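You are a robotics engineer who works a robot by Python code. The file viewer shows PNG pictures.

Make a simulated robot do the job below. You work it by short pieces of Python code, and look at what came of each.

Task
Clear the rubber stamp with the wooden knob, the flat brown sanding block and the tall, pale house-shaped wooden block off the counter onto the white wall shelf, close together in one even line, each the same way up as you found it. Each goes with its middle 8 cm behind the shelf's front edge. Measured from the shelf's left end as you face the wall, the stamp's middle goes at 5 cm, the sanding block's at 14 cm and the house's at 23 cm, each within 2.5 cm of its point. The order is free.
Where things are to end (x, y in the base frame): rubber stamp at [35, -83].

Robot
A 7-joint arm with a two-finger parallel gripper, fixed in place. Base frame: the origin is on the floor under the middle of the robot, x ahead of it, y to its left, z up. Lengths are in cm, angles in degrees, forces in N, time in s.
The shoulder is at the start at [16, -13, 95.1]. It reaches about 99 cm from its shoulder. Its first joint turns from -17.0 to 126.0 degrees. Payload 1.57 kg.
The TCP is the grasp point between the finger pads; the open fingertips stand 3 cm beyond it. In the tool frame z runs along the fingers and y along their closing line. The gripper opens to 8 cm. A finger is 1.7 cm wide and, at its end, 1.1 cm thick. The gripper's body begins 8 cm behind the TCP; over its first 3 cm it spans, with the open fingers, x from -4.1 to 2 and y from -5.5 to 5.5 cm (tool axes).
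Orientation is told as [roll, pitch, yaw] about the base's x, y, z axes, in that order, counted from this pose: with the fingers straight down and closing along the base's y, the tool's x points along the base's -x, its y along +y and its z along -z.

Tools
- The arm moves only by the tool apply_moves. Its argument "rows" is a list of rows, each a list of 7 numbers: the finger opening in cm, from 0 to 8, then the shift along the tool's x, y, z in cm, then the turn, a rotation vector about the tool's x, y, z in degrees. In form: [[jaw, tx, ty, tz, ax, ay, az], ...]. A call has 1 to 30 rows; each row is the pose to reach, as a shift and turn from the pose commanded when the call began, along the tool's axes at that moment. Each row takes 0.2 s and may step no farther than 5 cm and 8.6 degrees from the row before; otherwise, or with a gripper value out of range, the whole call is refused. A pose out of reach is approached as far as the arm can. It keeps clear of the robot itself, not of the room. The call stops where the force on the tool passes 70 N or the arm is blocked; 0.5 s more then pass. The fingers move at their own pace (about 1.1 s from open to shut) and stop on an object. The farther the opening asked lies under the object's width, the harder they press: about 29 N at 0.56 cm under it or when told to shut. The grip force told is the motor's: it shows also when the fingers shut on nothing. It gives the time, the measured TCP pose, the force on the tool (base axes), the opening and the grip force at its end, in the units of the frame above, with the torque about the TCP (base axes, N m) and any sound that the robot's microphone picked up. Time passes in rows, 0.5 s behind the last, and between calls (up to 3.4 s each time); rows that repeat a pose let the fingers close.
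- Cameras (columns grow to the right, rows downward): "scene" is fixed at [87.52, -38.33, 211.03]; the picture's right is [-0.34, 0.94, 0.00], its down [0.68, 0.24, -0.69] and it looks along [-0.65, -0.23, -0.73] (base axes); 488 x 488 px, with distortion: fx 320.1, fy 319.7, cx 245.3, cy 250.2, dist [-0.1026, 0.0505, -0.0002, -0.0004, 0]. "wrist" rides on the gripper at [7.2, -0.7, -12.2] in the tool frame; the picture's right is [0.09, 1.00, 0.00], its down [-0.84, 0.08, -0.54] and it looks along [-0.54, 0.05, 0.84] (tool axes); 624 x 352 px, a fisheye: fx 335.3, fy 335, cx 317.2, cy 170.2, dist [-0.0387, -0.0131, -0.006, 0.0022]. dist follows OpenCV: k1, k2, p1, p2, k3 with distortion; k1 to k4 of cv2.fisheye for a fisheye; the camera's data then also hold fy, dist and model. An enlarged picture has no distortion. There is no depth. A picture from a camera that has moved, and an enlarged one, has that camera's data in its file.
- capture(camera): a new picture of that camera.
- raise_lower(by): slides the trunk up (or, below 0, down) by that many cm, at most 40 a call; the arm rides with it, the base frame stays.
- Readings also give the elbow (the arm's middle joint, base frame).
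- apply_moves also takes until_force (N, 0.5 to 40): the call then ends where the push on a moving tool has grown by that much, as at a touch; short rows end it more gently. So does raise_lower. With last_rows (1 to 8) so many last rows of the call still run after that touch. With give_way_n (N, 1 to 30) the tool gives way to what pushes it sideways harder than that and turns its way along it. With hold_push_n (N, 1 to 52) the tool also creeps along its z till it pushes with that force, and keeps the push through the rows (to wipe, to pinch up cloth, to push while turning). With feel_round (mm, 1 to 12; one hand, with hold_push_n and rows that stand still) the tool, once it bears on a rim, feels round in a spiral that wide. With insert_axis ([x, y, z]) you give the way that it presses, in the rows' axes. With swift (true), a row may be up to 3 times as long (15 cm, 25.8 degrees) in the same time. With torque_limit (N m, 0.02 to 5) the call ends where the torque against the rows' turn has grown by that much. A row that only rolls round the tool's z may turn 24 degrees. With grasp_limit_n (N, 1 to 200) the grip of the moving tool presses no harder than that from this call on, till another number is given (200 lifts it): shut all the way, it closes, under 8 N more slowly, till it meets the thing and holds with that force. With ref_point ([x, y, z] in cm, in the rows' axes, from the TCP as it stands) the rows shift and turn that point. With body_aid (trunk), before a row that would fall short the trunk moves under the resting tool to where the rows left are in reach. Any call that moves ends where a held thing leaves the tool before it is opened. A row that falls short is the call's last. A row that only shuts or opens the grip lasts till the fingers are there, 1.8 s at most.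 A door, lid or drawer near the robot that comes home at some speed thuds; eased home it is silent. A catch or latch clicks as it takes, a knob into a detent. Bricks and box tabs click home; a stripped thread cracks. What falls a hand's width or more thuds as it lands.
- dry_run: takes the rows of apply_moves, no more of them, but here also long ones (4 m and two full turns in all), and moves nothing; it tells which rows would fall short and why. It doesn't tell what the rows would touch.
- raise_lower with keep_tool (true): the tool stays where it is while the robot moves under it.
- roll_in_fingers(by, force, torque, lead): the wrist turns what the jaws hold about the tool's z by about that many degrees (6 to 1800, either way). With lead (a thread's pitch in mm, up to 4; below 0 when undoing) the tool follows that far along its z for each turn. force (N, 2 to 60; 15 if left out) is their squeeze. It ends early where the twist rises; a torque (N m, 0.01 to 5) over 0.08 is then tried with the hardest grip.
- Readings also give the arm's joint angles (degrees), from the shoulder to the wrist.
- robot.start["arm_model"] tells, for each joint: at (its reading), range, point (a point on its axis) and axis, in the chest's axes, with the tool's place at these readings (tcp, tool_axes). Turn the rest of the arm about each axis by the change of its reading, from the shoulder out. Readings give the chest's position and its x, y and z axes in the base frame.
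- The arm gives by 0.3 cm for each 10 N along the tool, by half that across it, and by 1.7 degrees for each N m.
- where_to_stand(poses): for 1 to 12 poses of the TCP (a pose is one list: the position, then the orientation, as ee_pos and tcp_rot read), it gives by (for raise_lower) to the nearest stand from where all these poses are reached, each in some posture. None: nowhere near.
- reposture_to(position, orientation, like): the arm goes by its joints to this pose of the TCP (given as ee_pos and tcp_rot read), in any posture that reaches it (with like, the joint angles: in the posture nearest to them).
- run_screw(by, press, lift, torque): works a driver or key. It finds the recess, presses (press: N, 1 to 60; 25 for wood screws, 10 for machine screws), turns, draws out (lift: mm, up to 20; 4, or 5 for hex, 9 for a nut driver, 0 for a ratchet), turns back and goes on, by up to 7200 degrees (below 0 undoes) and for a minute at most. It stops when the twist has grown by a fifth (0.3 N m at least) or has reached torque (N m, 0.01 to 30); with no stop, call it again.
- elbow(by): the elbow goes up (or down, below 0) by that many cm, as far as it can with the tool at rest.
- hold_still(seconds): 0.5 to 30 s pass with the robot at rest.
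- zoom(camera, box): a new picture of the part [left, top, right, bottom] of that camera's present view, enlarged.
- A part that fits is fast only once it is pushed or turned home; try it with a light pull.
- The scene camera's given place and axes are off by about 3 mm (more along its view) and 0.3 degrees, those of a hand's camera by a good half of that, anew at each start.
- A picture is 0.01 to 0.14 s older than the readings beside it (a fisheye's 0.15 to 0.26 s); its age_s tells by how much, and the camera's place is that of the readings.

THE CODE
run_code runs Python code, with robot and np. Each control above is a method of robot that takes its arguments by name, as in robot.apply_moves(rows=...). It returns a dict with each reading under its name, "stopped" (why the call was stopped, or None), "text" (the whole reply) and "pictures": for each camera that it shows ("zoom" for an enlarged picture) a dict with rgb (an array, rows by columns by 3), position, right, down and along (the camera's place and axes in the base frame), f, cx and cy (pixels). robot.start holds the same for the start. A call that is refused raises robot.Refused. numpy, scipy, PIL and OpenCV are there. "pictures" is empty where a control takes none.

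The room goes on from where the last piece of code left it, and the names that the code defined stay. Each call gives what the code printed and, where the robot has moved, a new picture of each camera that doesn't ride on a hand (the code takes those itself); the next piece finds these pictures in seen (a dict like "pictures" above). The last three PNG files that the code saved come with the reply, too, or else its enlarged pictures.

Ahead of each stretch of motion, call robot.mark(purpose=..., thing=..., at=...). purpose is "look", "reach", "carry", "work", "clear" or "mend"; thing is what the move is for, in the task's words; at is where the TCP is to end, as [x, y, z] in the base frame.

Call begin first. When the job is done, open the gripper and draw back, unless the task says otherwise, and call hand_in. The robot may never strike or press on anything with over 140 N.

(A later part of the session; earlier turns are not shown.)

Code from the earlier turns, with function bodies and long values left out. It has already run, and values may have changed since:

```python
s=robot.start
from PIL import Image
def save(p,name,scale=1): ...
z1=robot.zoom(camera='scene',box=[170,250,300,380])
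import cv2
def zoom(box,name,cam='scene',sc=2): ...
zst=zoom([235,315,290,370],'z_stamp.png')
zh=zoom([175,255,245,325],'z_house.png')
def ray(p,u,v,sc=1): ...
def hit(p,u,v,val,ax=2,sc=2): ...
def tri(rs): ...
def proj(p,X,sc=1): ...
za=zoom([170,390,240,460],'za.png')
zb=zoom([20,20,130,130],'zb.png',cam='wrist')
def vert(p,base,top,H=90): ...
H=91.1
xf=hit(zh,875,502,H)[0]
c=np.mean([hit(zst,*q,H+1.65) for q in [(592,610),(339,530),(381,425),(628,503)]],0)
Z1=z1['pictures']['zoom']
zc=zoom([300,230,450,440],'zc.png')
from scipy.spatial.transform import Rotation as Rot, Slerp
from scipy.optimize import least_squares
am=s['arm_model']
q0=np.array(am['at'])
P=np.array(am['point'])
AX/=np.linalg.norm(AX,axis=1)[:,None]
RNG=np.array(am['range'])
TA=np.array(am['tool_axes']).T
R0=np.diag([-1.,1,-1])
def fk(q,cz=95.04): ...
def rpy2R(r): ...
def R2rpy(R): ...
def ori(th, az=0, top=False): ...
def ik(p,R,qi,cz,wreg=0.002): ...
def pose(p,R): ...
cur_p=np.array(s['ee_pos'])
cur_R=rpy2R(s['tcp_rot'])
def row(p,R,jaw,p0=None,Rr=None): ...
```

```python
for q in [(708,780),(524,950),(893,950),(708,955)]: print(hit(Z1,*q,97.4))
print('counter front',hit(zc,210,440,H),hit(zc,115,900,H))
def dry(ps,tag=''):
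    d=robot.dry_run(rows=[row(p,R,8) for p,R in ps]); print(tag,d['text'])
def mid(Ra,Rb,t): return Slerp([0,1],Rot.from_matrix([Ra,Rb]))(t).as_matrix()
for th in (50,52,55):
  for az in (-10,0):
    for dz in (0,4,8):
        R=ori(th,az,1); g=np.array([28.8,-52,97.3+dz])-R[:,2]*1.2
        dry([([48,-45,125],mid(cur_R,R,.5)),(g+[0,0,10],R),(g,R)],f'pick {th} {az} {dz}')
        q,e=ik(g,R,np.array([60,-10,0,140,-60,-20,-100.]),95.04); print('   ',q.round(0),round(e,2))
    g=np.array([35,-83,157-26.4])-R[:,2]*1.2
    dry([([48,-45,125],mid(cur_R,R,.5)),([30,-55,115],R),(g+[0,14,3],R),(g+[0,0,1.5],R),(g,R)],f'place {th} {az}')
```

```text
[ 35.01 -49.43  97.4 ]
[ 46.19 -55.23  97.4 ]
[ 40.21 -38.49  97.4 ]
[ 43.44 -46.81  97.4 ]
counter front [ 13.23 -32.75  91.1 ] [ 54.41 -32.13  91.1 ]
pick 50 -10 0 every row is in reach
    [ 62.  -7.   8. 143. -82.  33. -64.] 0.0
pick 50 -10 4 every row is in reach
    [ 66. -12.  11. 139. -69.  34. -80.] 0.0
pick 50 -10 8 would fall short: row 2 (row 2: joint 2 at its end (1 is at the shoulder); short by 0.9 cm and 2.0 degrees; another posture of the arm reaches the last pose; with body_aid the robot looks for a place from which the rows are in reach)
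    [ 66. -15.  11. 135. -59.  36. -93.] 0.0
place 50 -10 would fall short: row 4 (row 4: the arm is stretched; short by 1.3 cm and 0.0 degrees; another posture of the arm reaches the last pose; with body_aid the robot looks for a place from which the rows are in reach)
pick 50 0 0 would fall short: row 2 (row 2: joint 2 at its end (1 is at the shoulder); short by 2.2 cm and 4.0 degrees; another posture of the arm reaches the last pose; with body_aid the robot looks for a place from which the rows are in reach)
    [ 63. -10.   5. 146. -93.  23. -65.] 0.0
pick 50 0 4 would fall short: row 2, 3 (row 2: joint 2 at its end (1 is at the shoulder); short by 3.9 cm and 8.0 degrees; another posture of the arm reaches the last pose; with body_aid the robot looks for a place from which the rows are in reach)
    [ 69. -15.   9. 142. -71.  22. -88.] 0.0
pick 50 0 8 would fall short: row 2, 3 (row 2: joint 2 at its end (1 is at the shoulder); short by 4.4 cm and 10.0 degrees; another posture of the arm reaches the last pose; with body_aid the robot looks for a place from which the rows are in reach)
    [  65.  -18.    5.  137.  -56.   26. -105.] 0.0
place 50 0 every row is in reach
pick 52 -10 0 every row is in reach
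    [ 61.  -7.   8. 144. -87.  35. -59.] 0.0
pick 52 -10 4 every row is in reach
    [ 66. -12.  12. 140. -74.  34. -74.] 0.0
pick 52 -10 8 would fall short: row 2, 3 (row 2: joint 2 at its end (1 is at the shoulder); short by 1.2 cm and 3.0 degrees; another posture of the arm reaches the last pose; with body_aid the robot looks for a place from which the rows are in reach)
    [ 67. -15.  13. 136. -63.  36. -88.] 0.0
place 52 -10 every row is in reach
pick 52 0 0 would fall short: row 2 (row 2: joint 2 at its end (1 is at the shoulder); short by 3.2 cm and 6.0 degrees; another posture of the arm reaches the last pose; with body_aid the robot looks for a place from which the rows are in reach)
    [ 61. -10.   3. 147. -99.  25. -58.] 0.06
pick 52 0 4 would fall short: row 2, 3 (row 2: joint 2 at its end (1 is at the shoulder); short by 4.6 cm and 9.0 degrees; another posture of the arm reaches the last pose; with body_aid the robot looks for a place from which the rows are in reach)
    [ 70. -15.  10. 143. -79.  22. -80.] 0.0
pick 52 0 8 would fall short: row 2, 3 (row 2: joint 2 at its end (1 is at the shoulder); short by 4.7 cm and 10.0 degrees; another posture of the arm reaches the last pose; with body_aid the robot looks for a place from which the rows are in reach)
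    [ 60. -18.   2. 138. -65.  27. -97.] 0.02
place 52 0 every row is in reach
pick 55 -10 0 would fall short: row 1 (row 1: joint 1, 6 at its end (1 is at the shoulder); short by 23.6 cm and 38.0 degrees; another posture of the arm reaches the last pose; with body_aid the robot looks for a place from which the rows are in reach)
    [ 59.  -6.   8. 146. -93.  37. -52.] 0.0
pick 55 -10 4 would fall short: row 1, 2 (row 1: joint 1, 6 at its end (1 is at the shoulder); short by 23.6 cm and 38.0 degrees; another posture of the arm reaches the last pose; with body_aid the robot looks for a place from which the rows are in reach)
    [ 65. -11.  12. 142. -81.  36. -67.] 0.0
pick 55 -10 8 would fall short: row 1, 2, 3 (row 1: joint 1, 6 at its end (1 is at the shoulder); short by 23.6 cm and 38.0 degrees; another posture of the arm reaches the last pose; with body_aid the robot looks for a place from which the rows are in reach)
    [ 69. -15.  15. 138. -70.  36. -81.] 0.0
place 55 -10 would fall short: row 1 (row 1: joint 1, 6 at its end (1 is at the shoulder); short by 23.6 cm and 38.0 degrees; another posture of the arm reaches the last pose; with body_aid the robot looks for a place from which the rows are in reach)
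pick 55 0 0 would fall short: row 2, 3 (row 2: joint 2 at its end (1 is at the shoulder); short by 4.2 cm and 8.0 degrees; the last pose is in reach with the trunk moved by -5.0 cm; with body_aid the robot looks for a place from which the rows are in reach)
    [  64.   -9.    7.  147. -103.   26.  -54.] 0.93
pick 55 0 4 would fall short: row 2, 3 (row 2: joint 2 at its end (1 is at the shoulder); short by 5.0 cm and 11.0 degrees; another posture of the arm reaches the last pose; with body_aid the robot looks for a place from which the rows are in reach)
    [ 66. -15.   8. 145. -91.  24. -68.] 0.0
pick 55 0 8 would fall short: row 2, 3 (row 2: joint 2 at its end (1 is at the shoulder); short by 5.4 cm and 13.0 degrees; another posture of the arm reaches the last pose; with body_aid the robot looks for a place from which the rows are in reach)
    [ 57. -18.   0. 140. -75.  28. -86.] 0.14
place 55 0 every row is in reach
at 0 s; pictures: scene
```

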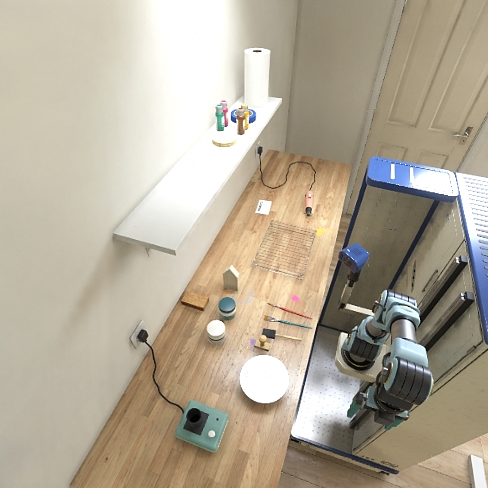

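```python
from scipy.interpolate import BSpline
last=s
def upd(r):
    global cur_p,cur_R,last
    last=r;cur_p=np.array(r['ee_pos'],float);cur_R=rpy2R(r['tcp_rot'])
    print({k:r.get(k) for k in('stopped','clock','ee_pos','tcp_rot','wrist_force','width','gripper_force','joint angles','elbow','trunk travel left (down, up)')})
    for l in r['text'].split('\n'):
        if ':' not in l or 'sound' in l.lower() or 'short' in l.lower(): print('  !',l)
    return r
def curve(ctrl):
    c=np.array(ctrl,float);n=len(c);k=min(3,n-1)
    t=np.r_[[0]*k,np.linspace(0,1,n-k+1),[1]*k]
    X=BSpline(t,c,k)(np.linspace(0,1,400));L=np.r_[0,np.cumsum(np.linalg.norm(np.diff(X,axis=0),axis=1))]
    return lambda u:np.array([np.interp(u*L[-1],L,X[:,i]) for i in range(3)])
def ease(n,a=0.22):
    t=(np.arange(n)+.5)/n;v=np.minimum(1,np.minimum(t,1-t)/a);return np.cumsum(v)/v.sum()
def plan(ctrl,Rf,j0,j1=None,vmax=4.5,wmax=8.0,nmin=3,start=None,Rs=None):
    p0=cur_p if start is None else np.array(start,float);Ra=cur_R if Rs is None else Rs
    c=curve([p0]+list(ctrl));j1=j0 if j1 is None else j1
    f=Rf if callable(Rf) else (lambda u:mid(Ra,Rf,min(1,u)))
    for n in range(nmin,80):
        us=ease(n);ps=[(c(u),f(u),j0+(j1-j0)*min(1,u*1.3)) for u in us]
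        pr=[(p0,Ra,0)]+ps
        if all(np.linalg.norm(a[0]-b[0])<=vmax and np.degrees(Rot.from_matrix(a[1].T@b[1]).magnitude())<=wmax for a,b in zip(pr,pr[1:])): break
    return ps
def rows_of(ps): return [row(p,R,j) for p,R,j in ps]
def sim(ps,q=None,cz=None,every=3):
    q=np.array(last['joint angles'],float) if q is None else q;cz=last['chest position'][2] if cz is None else cz
    for i,(p,R,_) in enumerate(ps):
        q,e=ik(p,R,q,cz)
        if i%every==0 or i==len(ps)-1: print(i,p.round(1),q.round(0),round(e,2),'elbow',fk(q,cz)[2][3].round(0),'wrist',fk(q,cz)[2][5].round(0))
    return q
Rst=ori(52,-5,1); gst=np.array([28.8,-52.0,97.2])
ps=plan([[45,-42,120],[30,-52.5,112],gst+[0,-0.5,7]],Rst,8,5.5)
print(len(ps));q=sim(ps)
print(robot.dry_run(rows=rows_of(ps)+[row(gst,Rst,5.5),row([31,-62,127],Rst,5),row([34,-72,133],Rst,5),row([35,-83,132],Rst,5),row([35,-83,130.4],Rst,5)])['text'])
Rb=ori(40,0,1)
ex=[row(gst,Rst,5.5),row([31,-62,127],Rst,5),row([35,-83,130.4],Rst,5),row([33,-66,133],Rst,5),row([25,-64,100],Rb,5),row([18.6,-85,80],Rb,5),row([18.6,-86,68],Rb,5),row([18.6,-85,80],Rb,5),row([23,-63,110],Rb,5),row([25,-64,131],Rb,5),row([26,-82.3,129],Rb,5)]
print(robot.dry_run(rows=rows_of(ps)[1::2]+ex)['text'],len(ps[1::2]))
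```

```text
16
0 [ 57.  -17.6 130.3] [  5.  10.  -1.  56.  -0. 115.  -7.] 0.07 elbow [ 26. -14. 134.] wrist [ 57. -17. 153.]
3 [ 52.9 -25.2 126.9] [ 10.   5.  -4.  68.  -9. 111. -31.] 0.0 elbow [ 23. -15. 135.] wrist [ 55. -22. 149.]
6 [ 46.3 -35.2 122. ] [ 14.  -2.  -8.  87. -24.  98. -58.] 0.0 elbow [ 18. -14. 135.] wrist [ 51. -27. 143.]
9 [ 38.9 -44.1 116.3] [ 18. -10. -14. 107. -39.  78. -78.] 0.0 elbow [ 13. -13. 135.] wrist [ 44. -32. 135.]
12 [ 31.1 -51.2 109. ] [ 22. -15. -23. 128. -60.  51. -88.] 0.0 elbow [  9. -12. 135.] wrist [ 34. -35. 124.]
15 [ 28.8 -52.5 104.2] [ 26. -15. -26. 138. -78.  39. -80.] 0.0 elbow [  9. -11. 135.] wrist [ 30. -35. 118.]
every row is in reach
every row is in reach 8
at 0 s; pictures: scene
```

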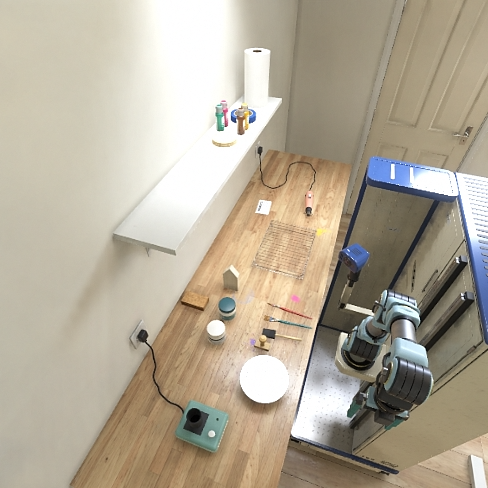

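```python
robot.mark(purpose='reach',thing='rubber stamp',at=[float(x) for x in gst])
r=upd(robot.apply_moves(rows=rows_of(ps)))
W1=robot.capture(camera='wrist')['pictures']['wrist'];save(W1,'w1.png',2)
zg=zoom([235,285,345,395],'zg.png')
print(proj(W1,[[28.8,-52.02,98.67],[30.18,-49.02,92.75],[30.27,-55.07,92.75],[27.44,-54.98,92.75],[27.39,-48.99,92.75]],2))
```

```text
{'stopped': None, 'clock': 4.3, 'ee_pos': [28.99, -52.62, 104.34], 'tcp_rot': [-0.1, 52.2, 85.1], 'wrist_force': [-0.4, 0.3, -0.6], 'width': 5.55, 'gripper_force': 0.0, 'joint angles': [28.9, -14.7, -23.5, 137.9, -77.4, 37.6, -80.9], 'elbow': [9.65, -11.07, 134.81], 'trunk travel left (down, up)': [-52.6, 26.4]}
zg.png 1366.5 47.1 -149.1 (488, 488, 3)
[[625.53 410.31]
 [580.54 526.48]
 [576.96 368.63]
 [650.37 370.64]
 [656.65 526.07]]
at 4 s; pictures: scene, w1.png, zg.png
```

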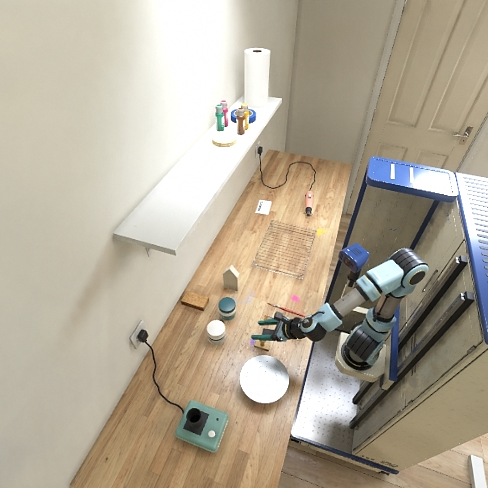

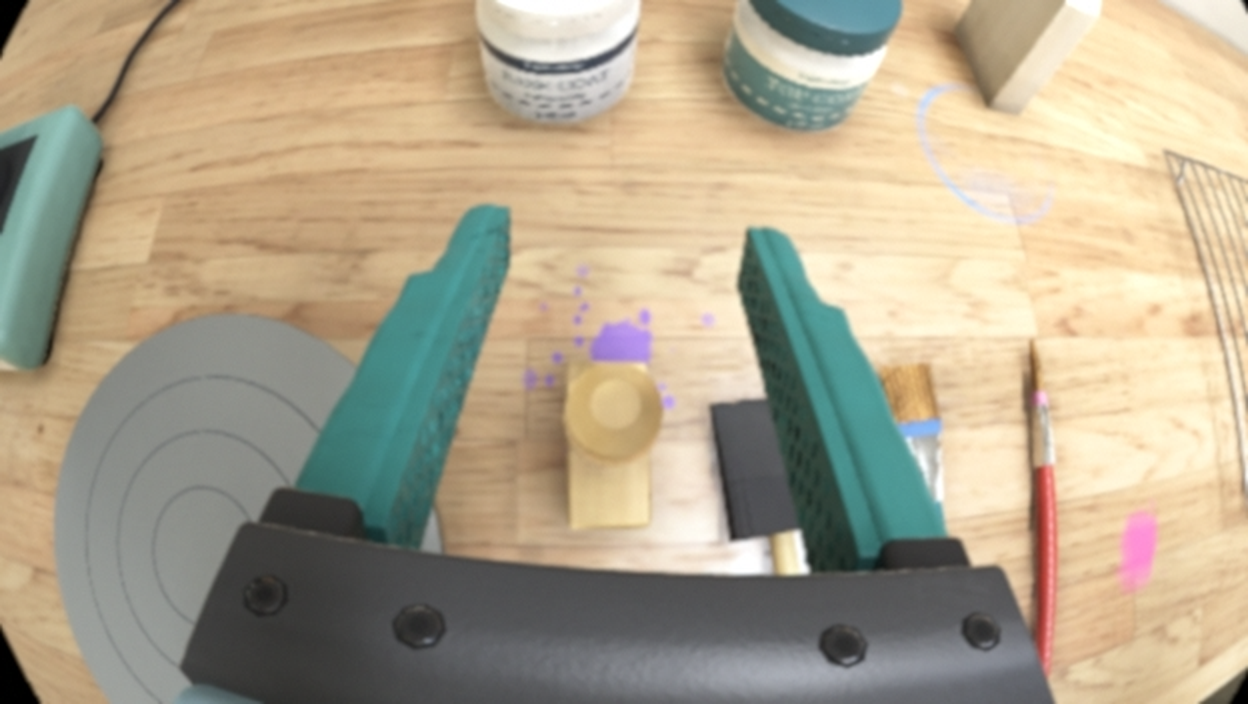

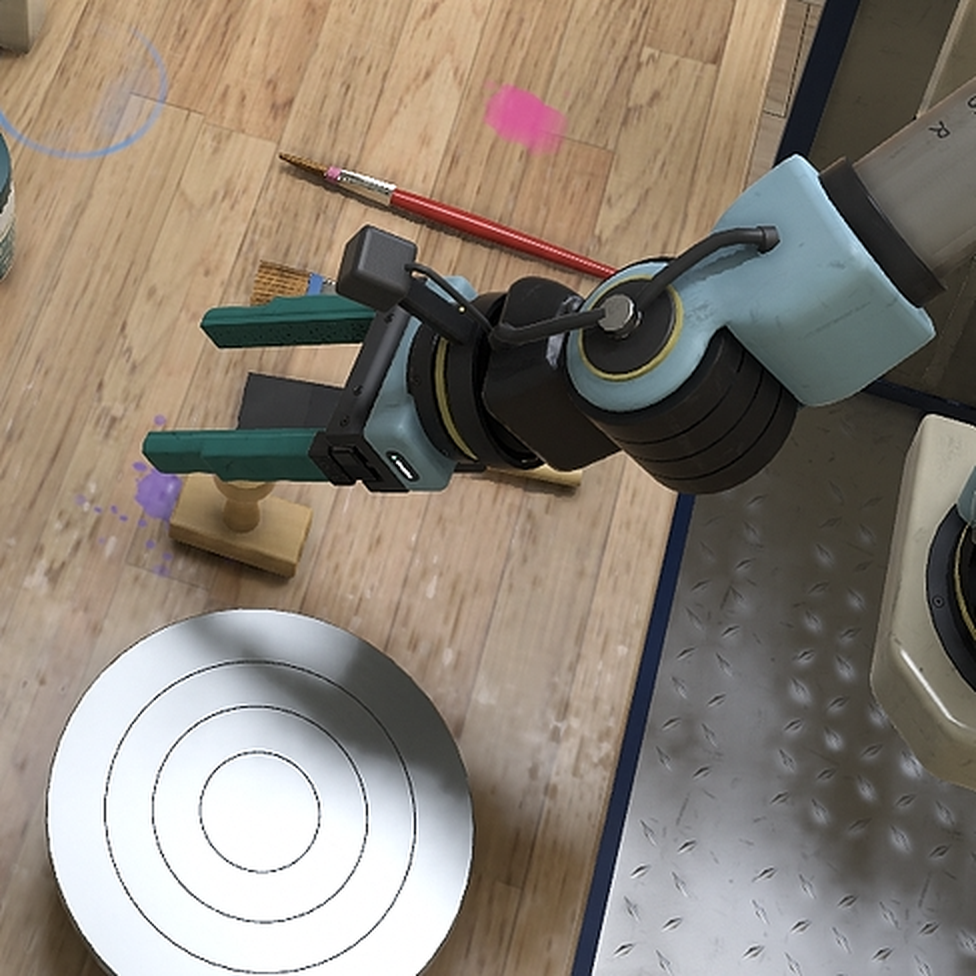

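```python
print('knob top',tri([ray(W1,616,405,2),ray(zst,493,391,2)]))
for a,b in [((570,527),(592,610)),((568,363),(339,530)),((650,526),(628,503)),((708,320),(318,325)),((531,379),(321,628)),((557,357),(299,575)),((992,109),None)]:
    if b: print(tri([ray(W1,*a,2),ray(zst,*b,2)]))
print('house corner',tri([ray(W1,991,108,2),ray(zh,875,502,2)]),tri([ray(W1,1018,115,2),ray(zh,901,446,2)]))
print('knot',tri([ray(W1,40,428,2),ray(zb,1103,594,2)]),tri([ray(W1,40,428,2),ray(za,907,441,2)]))
zj=zoom([340,0,580,110],'zj.png',cam='wrist')
# gripper model check in scene zoom
im=np.array(Image.open('zg.png'))
for sy in (-1,1):
  for x in (-.85,.85):
    for y in (2.775,3.875):
        u=proj(zg,cur_p+cur_R@np.array([x,sy*y,3]),2)[0];cv2.circle(im,tuple(int(round(t)) for t in u),2,(255,0,0),-1)
Image.fromarray(im[200:560,100:560]).resize((1380,1080),Image.LANCZOS).save('zg2.png')
```

```text
knob top (array([ 29.1 , -52.02,  99.21]), [0.03, 0.03])
(array([ 30.55, -48.95,  93.5 ]), [0.0, 0.0])
(array([ 30.61, -55.01,  93.51]), [0.05, 0.05])
(array([ 27.69, -48.95,  93.34]), [0.01, 0.01])
(array([ 24.88, -57.43,  91.67]), [0.08, 0.08])
(array([ 32.14, -54.9 ,  91.67]), [0.06, 0.06])
(array([ 31.11, -55.79,  91.73]), [0.07, 0.07])
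house corner (array([  7.14, -70.57,  92.52]), [0.21, 0.21]) (array([  4.74, -70.62,  92.37]), [0.08, 0.08])
knot (array([ 59.01, -51.45,  92.29]), [0.16, 0.16]) (array([ 59.61, -51.6 ,  91.91]), [0.04, 0.04])
zj.png 519.4 -35.9 573.0 (624, 624, 3)
at 4 s; pictures: zj.png, zg2.png
```

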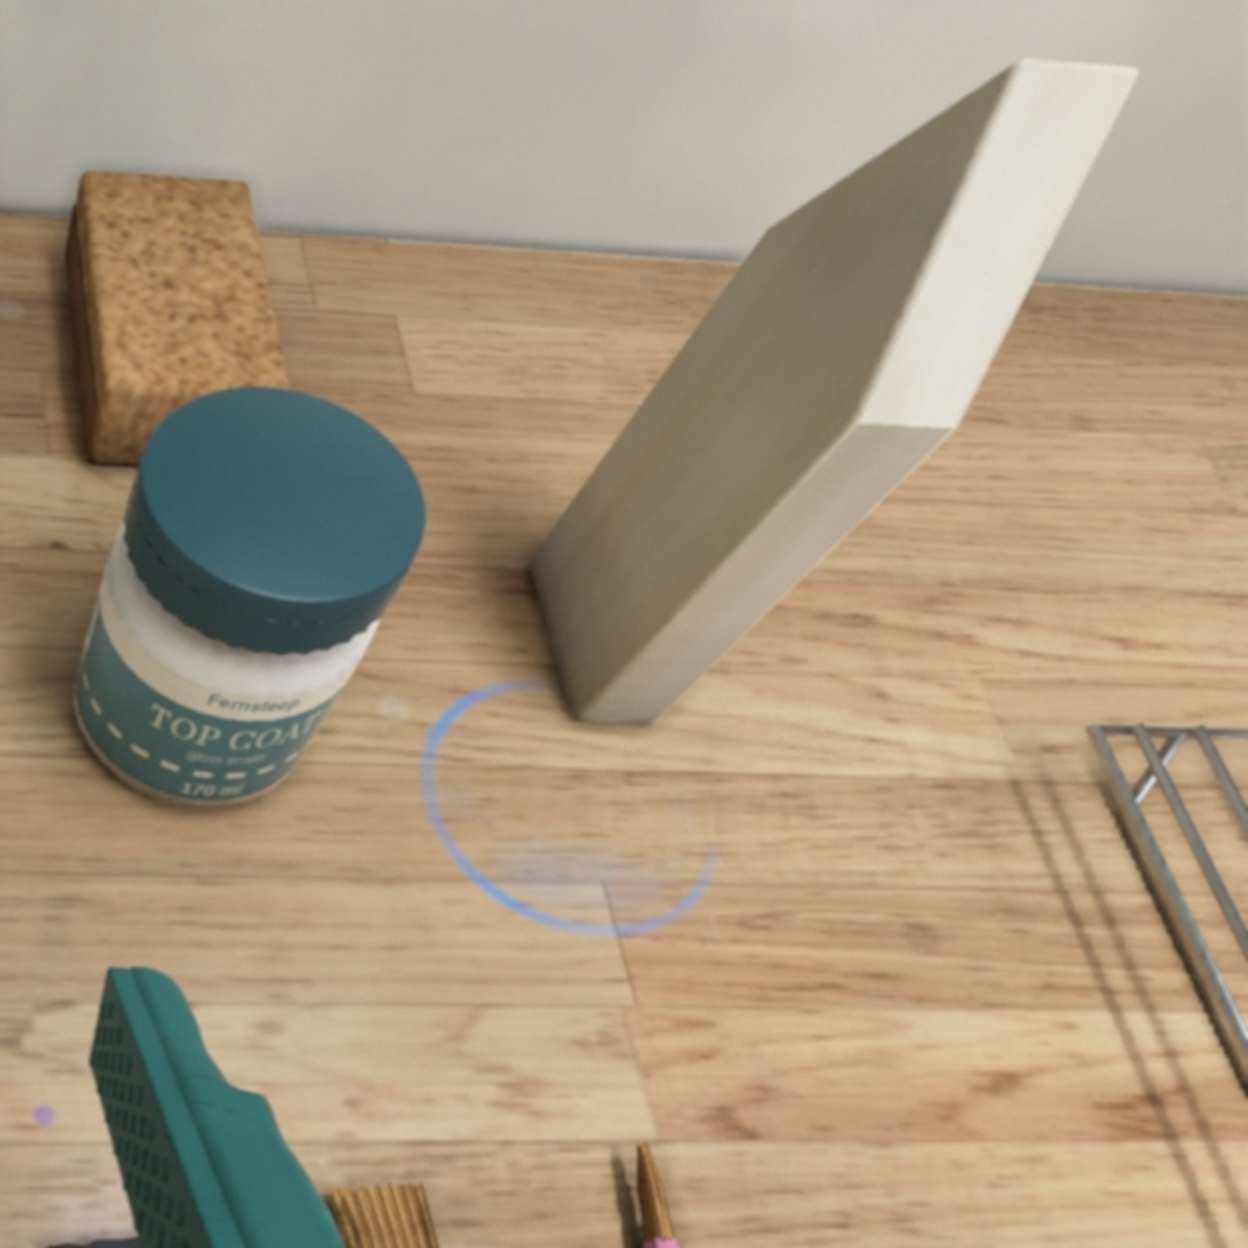

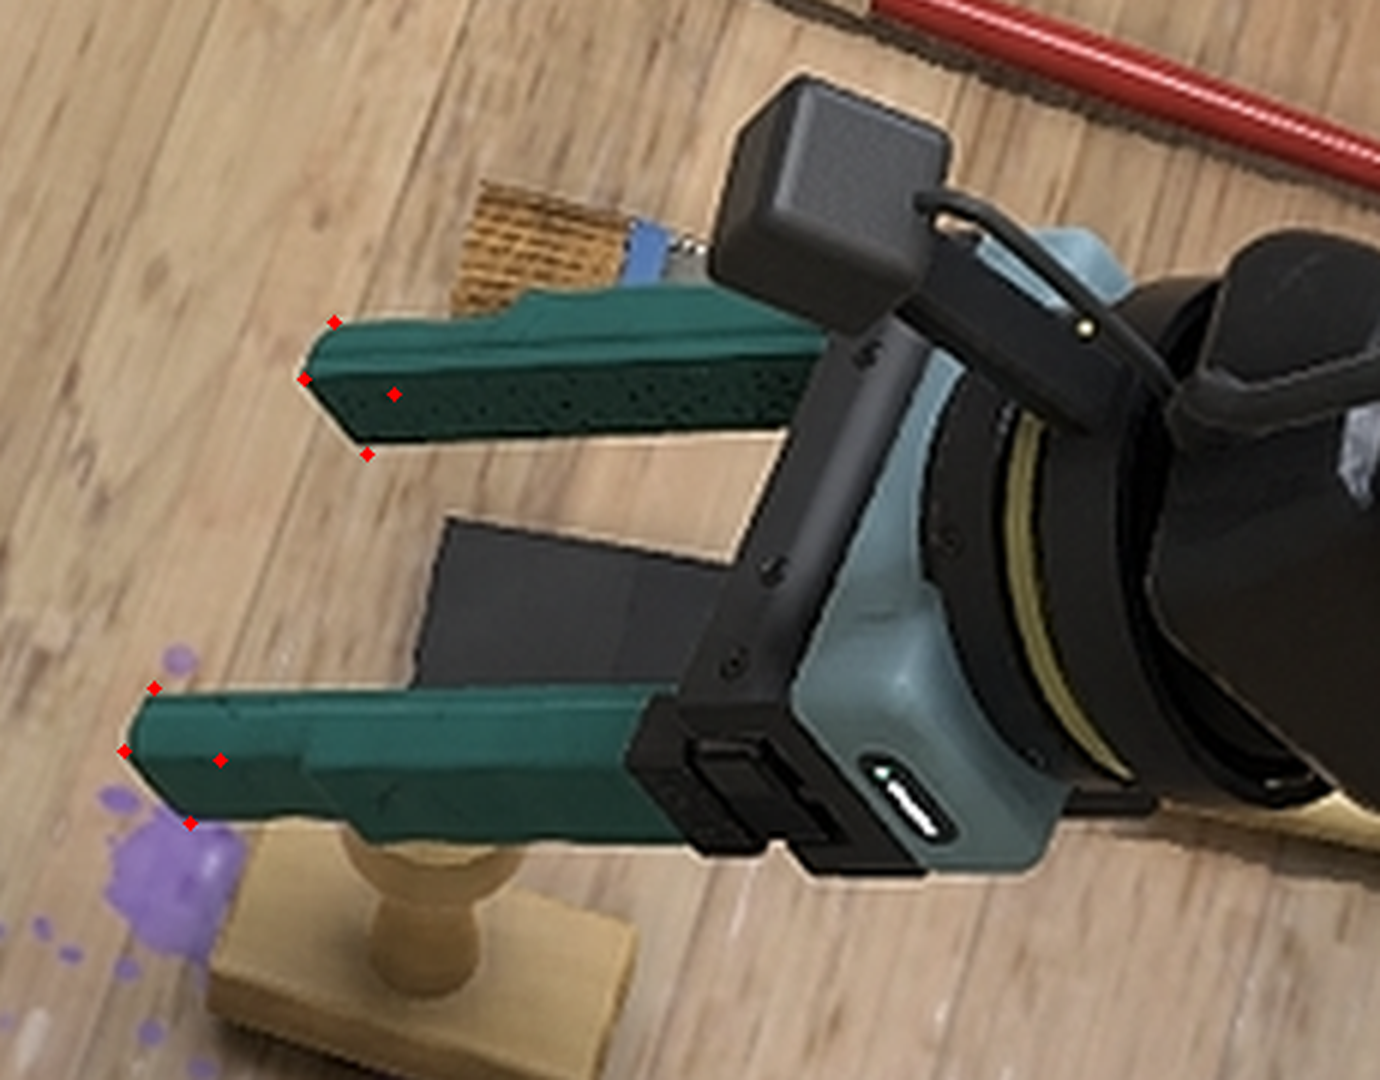

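```python
gst=np.array([29.15,-52.05,97.9])
ps=plan([gst],Rst,5.5,4.6,vmax=2.0)
rw=rows_of(ps); print(robot.dry_run(rows=rw)['text'])
robot.mark(purpose='reach',thing='rubber stamp',at=[float(x) for x in gst])
rw=rw+[[0.0]+rw[-1][1:]]
r=upd(robot.apply_moves(rows=rw,grasp_limit_n=20))
W2=robot.capture(camera='wrist')['pictures']['wrist'];save(W2,'w2.png',2)
zg3=zoom([235,315,290,370],'zg3.png')
gst_meas=(cur_p.copy(),cur_R.copy())
```

```text
every row is in reach
{'stopped': None, 'clock': 6.8, 'ee_pos': [28.81, -52.3, 97.79], 'tcp_rot': [0.0, 52.2, 85.1], 'wrist_force': [-0.5, -0.3, 1.4], 'width': 2.9, 'gripper_force': 18.1, 'joint angles': [30.7, -7.4, -23.9, 144.8, -95.9, 33.0, -58.0], 'elbow': [13.92, -13.62, 135.38], 'trunk travel left (down, up)': [-52.6, 26.4]}
zg3.png 2756.0 93.2 -561.5 (488, 488, 3)
at 7 s; pictures: scene, w2.png, zg3.png
```

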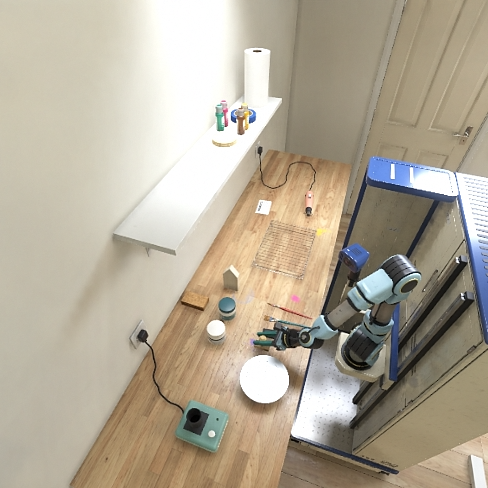

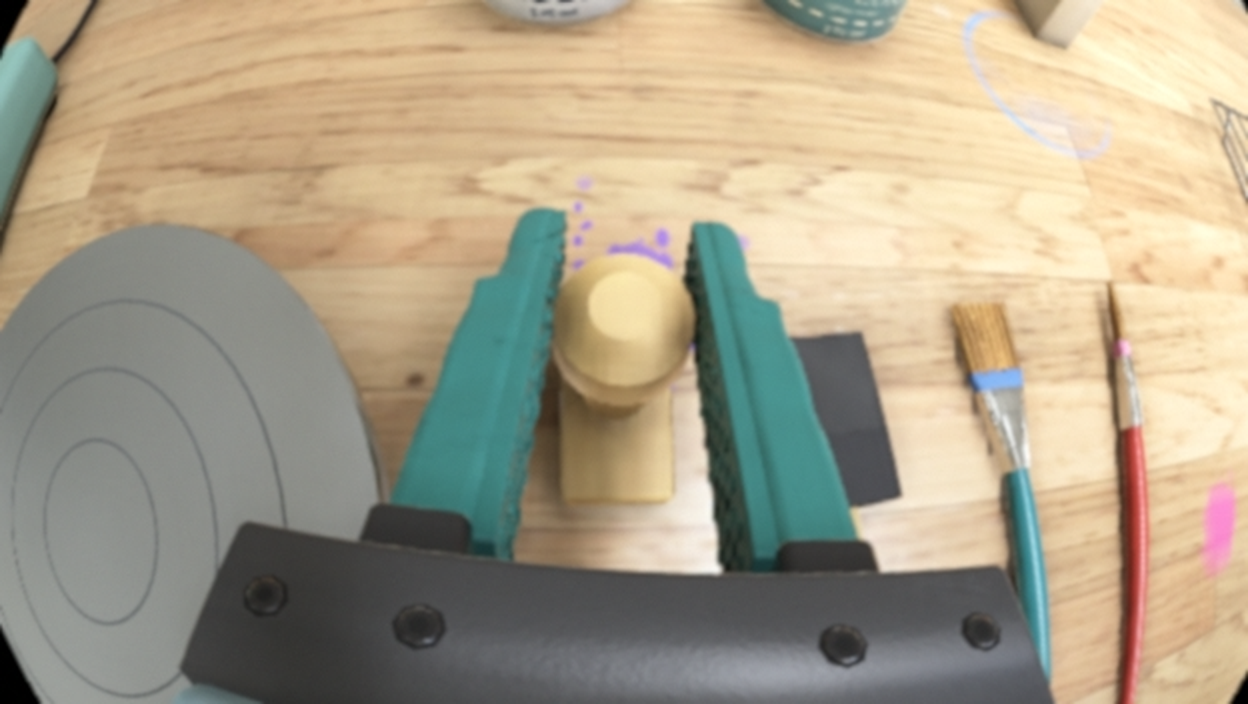

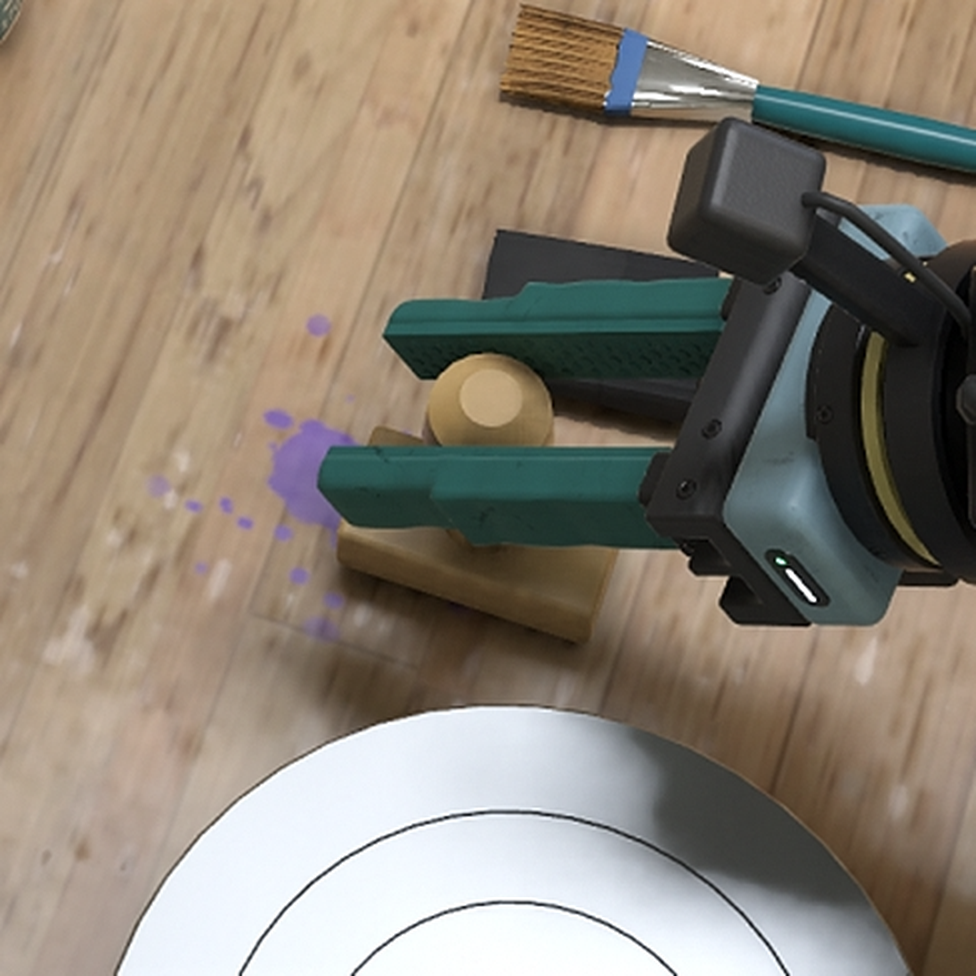

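```python
SH=150.7
pst=np.array([35,-83.2,SH+6.0])
robot.mark(purpose='carry',thing='rubber stamp',at=[float(x) for x in pst])
r=upd(robot.raise_lower(by=26.4))
W3=robot.capture(camera='wrist')['pictures']['wrist'];save(W3,'w3.png',2)
zj3=zoom([300,30,500,230],'zj3.png',cam='wrist')
ps=plan([[30,-60,136],[32,-64,160],[34,-73,161],pst+[0,0.5,2.3]],Rst,0)
print(len(ps));sim(ps,every=2);print(robot.dry_run(rows=rows_of(ps))['text'])
```

```text
{'stopped': 'the held thing left the tool; the commanded pose is now the measured one', 'clock': 9.6, 'ee_pos': [28.79, -52.35, 115.35], 'tcp_rot': [-0.2, 52.1, 84.9], 'wrist_force': [0.1, 0.5, 0.8], 'width': 0.24, 'gripper_force': 0.0, 'joint angles': [31.0, -8.4, -23.5, 144.2, -93.6, 33.3, -60.7], 'elbow': [13.23, -12.95, 152.28], 'trunk travel left (down, up)': [-69.5, 9.5]}
zj3.png 857.4 47.0 445.3 (624, 624, 3)
18
0 [ 28.8 -52.5 115.9] [ 31.  -9. -24. 143. -92.  33. -63.] 0.0 elbow [ 13. -13. 152.] wrist [ 30. -35. 130.]
2 [ 29.1 -54.  120. ] [ 30. -11. -24. 137. -81.  35. -77.] 0.0 elbow [ 11. -12. 152.] wrist [ 31. -36. 134.]
4 [ 29.6 -56.7 127.8] [ 27. -13. -27. 125. -64.  40. -99.] 0.0 elbow [ 10. -12. 152.] wrist [ 31. -39. 142.]
6 [ 30.1 -59.2 136.1] [  24.  -12.  -31.  110.  -52.   47. -116.] 0.0 elbow [ 10. -13. 152.] wrist [ 32. -42. 150.]
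8 [ 30.8 -61.7 144.4] [  22.   -8.  -35.   93.  -41.   54. -130.] 0.0 elbow [ 13. -14. 152.] wrist [ 32. -44. 158.]
10 [ 31.8 -64.5 152.7] [  26.    2.  -39.   71.  -26.   62. -147.] 0.0 elbow [ 19. -17. 152.] wrist [ 33. -47. 166.]
12 [ 33.2 -69.9 159.1] [  48.   21.  -35.   35.   -3.   78. -162.] 0.0 elbow [ 26. -27. 149.] wrist [ 35. -52. 173.]
14 [ 34.4 -77.8 159.8] [  62.   35.  -32.   12.    7.   82. -163.] 3.01 elbow [ 26. -37. 143.] wrist [ 35. -58. 171.]
16 [ 34.9 -82.2 159.1] [  64.   38.  -32.   12.    8.   77. -163.] 4.78 elbow [ 26. -38. 142.] wrist [ 35. -61. 168.]
17 [ 35.  -82.7 159. ] [  64.   38.  -32.   12.    8.   77. -163.] 5.0 elbow [ 26. -39. 142.] wrist [ 35. -61. 168.]
would fall short: row 14, 15, 16, 17, 18 (row 14: the arm is stretched; short by 2.6 cm and 0.0 degrees; no clear posture reaches the last pose from here; with body_aid the robot looks for a place from which the rows are in reach)
at 10 s; pictures: scene, w3.png, zj3.png
```

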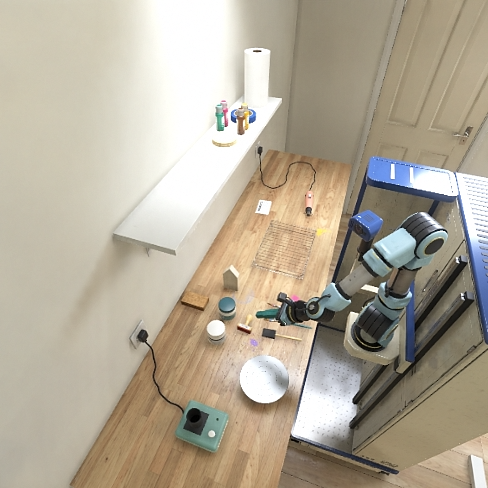

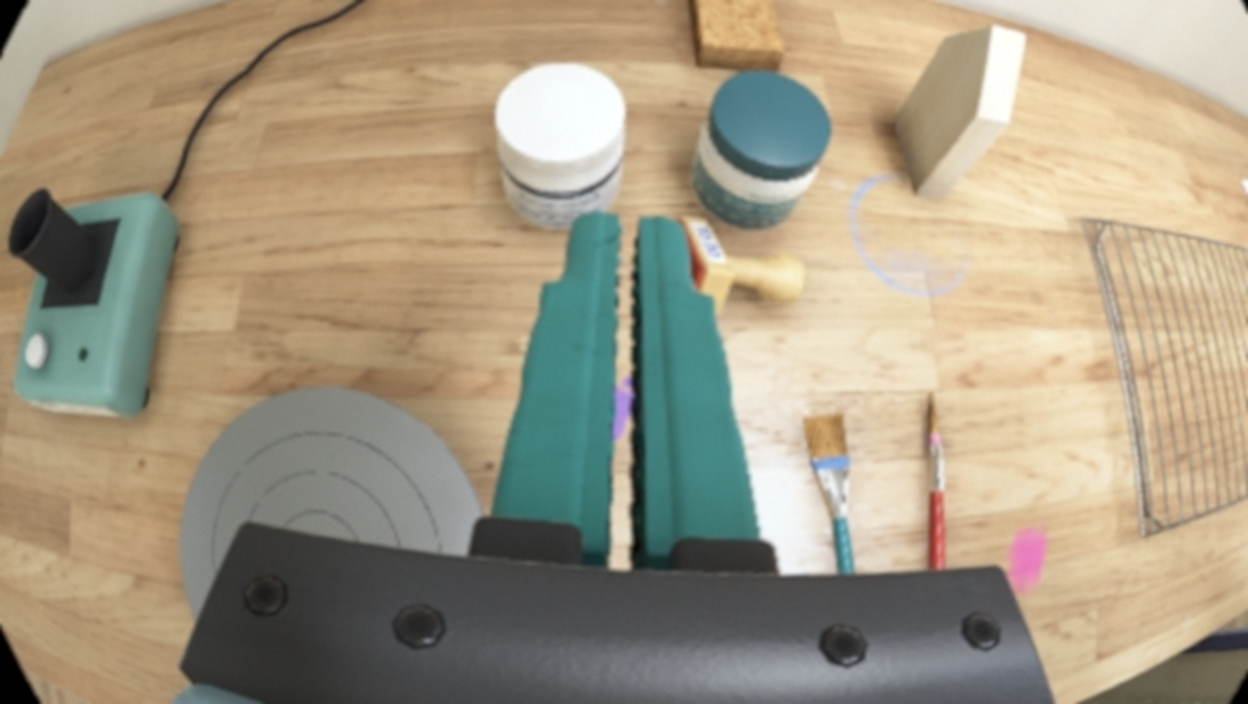

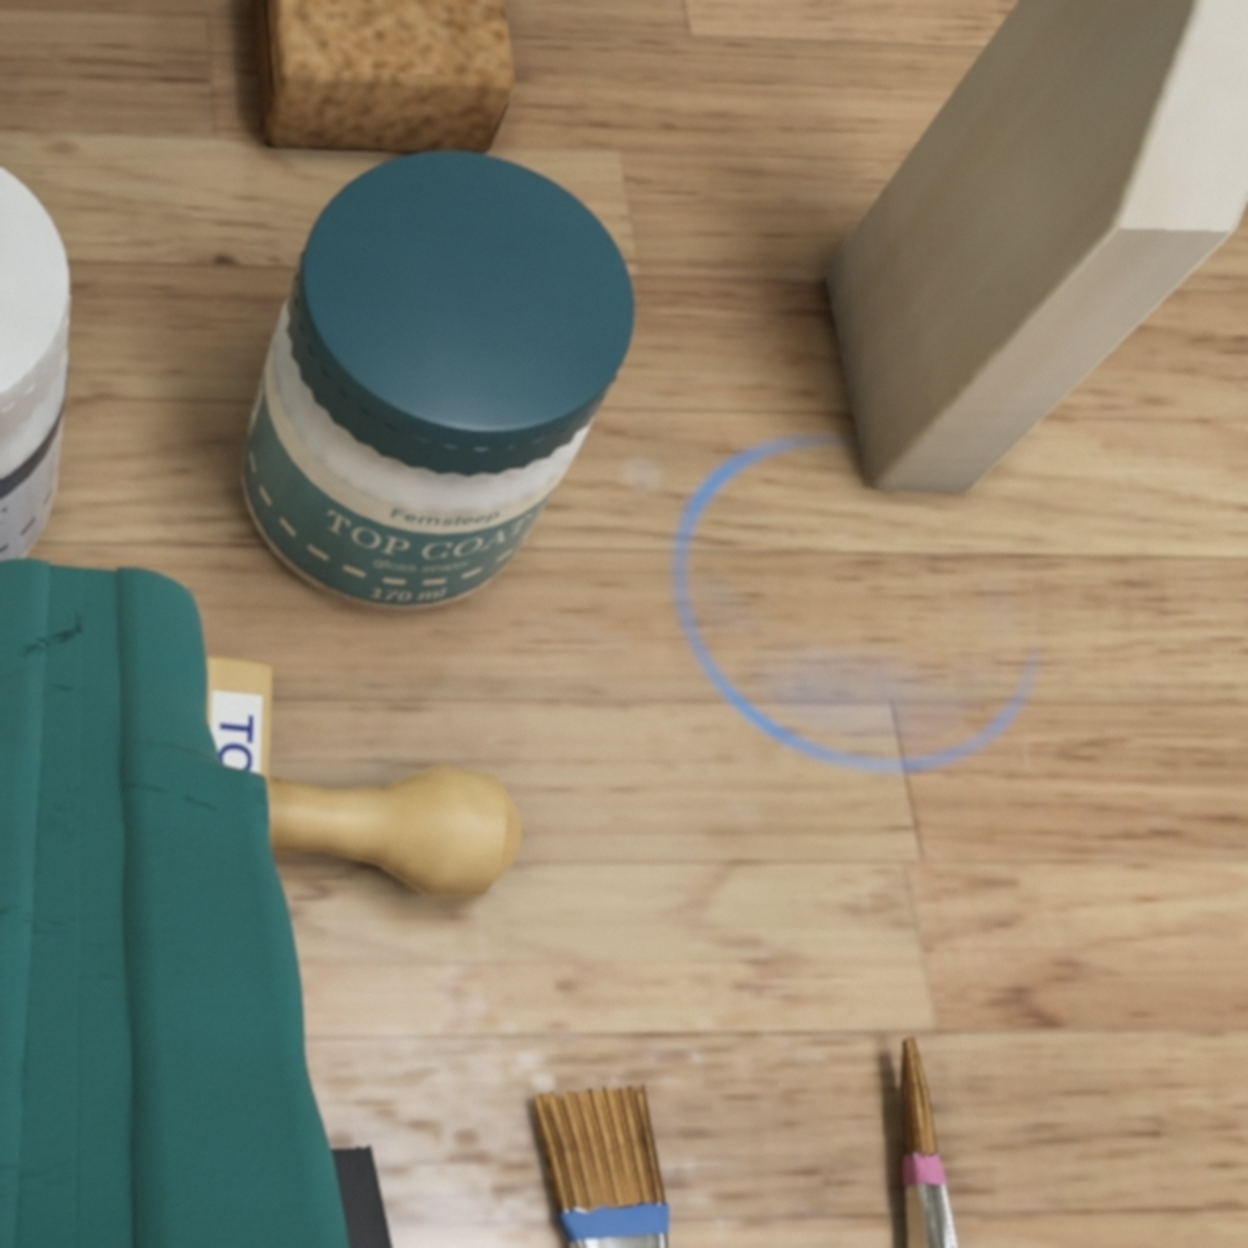

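```python
print(r['text'])
zf=zoom([220,300,270,350],'zf.png')
Z1b=zoom([170,250,300,380],'z1b.png')
zfw=zoom([310,90,420,180],'zfw.png',cam='wrist')
```

```text
clock: 9.6
ee_pos: [28.79, -52.35, 115.35]
tcp_rot: [-0.2, 52.1, 84.9]
wrist_force: [0.1, 0.5, 0.8]
ft_torque: [0.01, -0.01, 0.03]
width: 0.24
gripper_force: 0.0
joint angles: [31.0, -8.4, -23.5, 144.2, -93.6, 33.3, -60.7]
elbow: [13.23, -12.95, 152.28]
trunk travel left (down, up): [-69.5, 9.5]
chest position: [15.98, -0.03, 111.99]
chest axes: [[1.0, 0.0, -0.0001], [0.0, 1.0, 0.0001], [0.0001, -0.0001, 1.0]]
heard: thud
stopped: the held thing left the tool; the commanded pose is now the measured one
zf.png 3061.7 246.8 -478.1 (488, 488, 3)
z1b.png 1175.0 282.6 0.5 (488, 488, 3)
zfw.png 1797.5 39.1 512.6 (624, 624, 3)
at 10 s; pictures: zf.png, z1b.png, zfw.png
```

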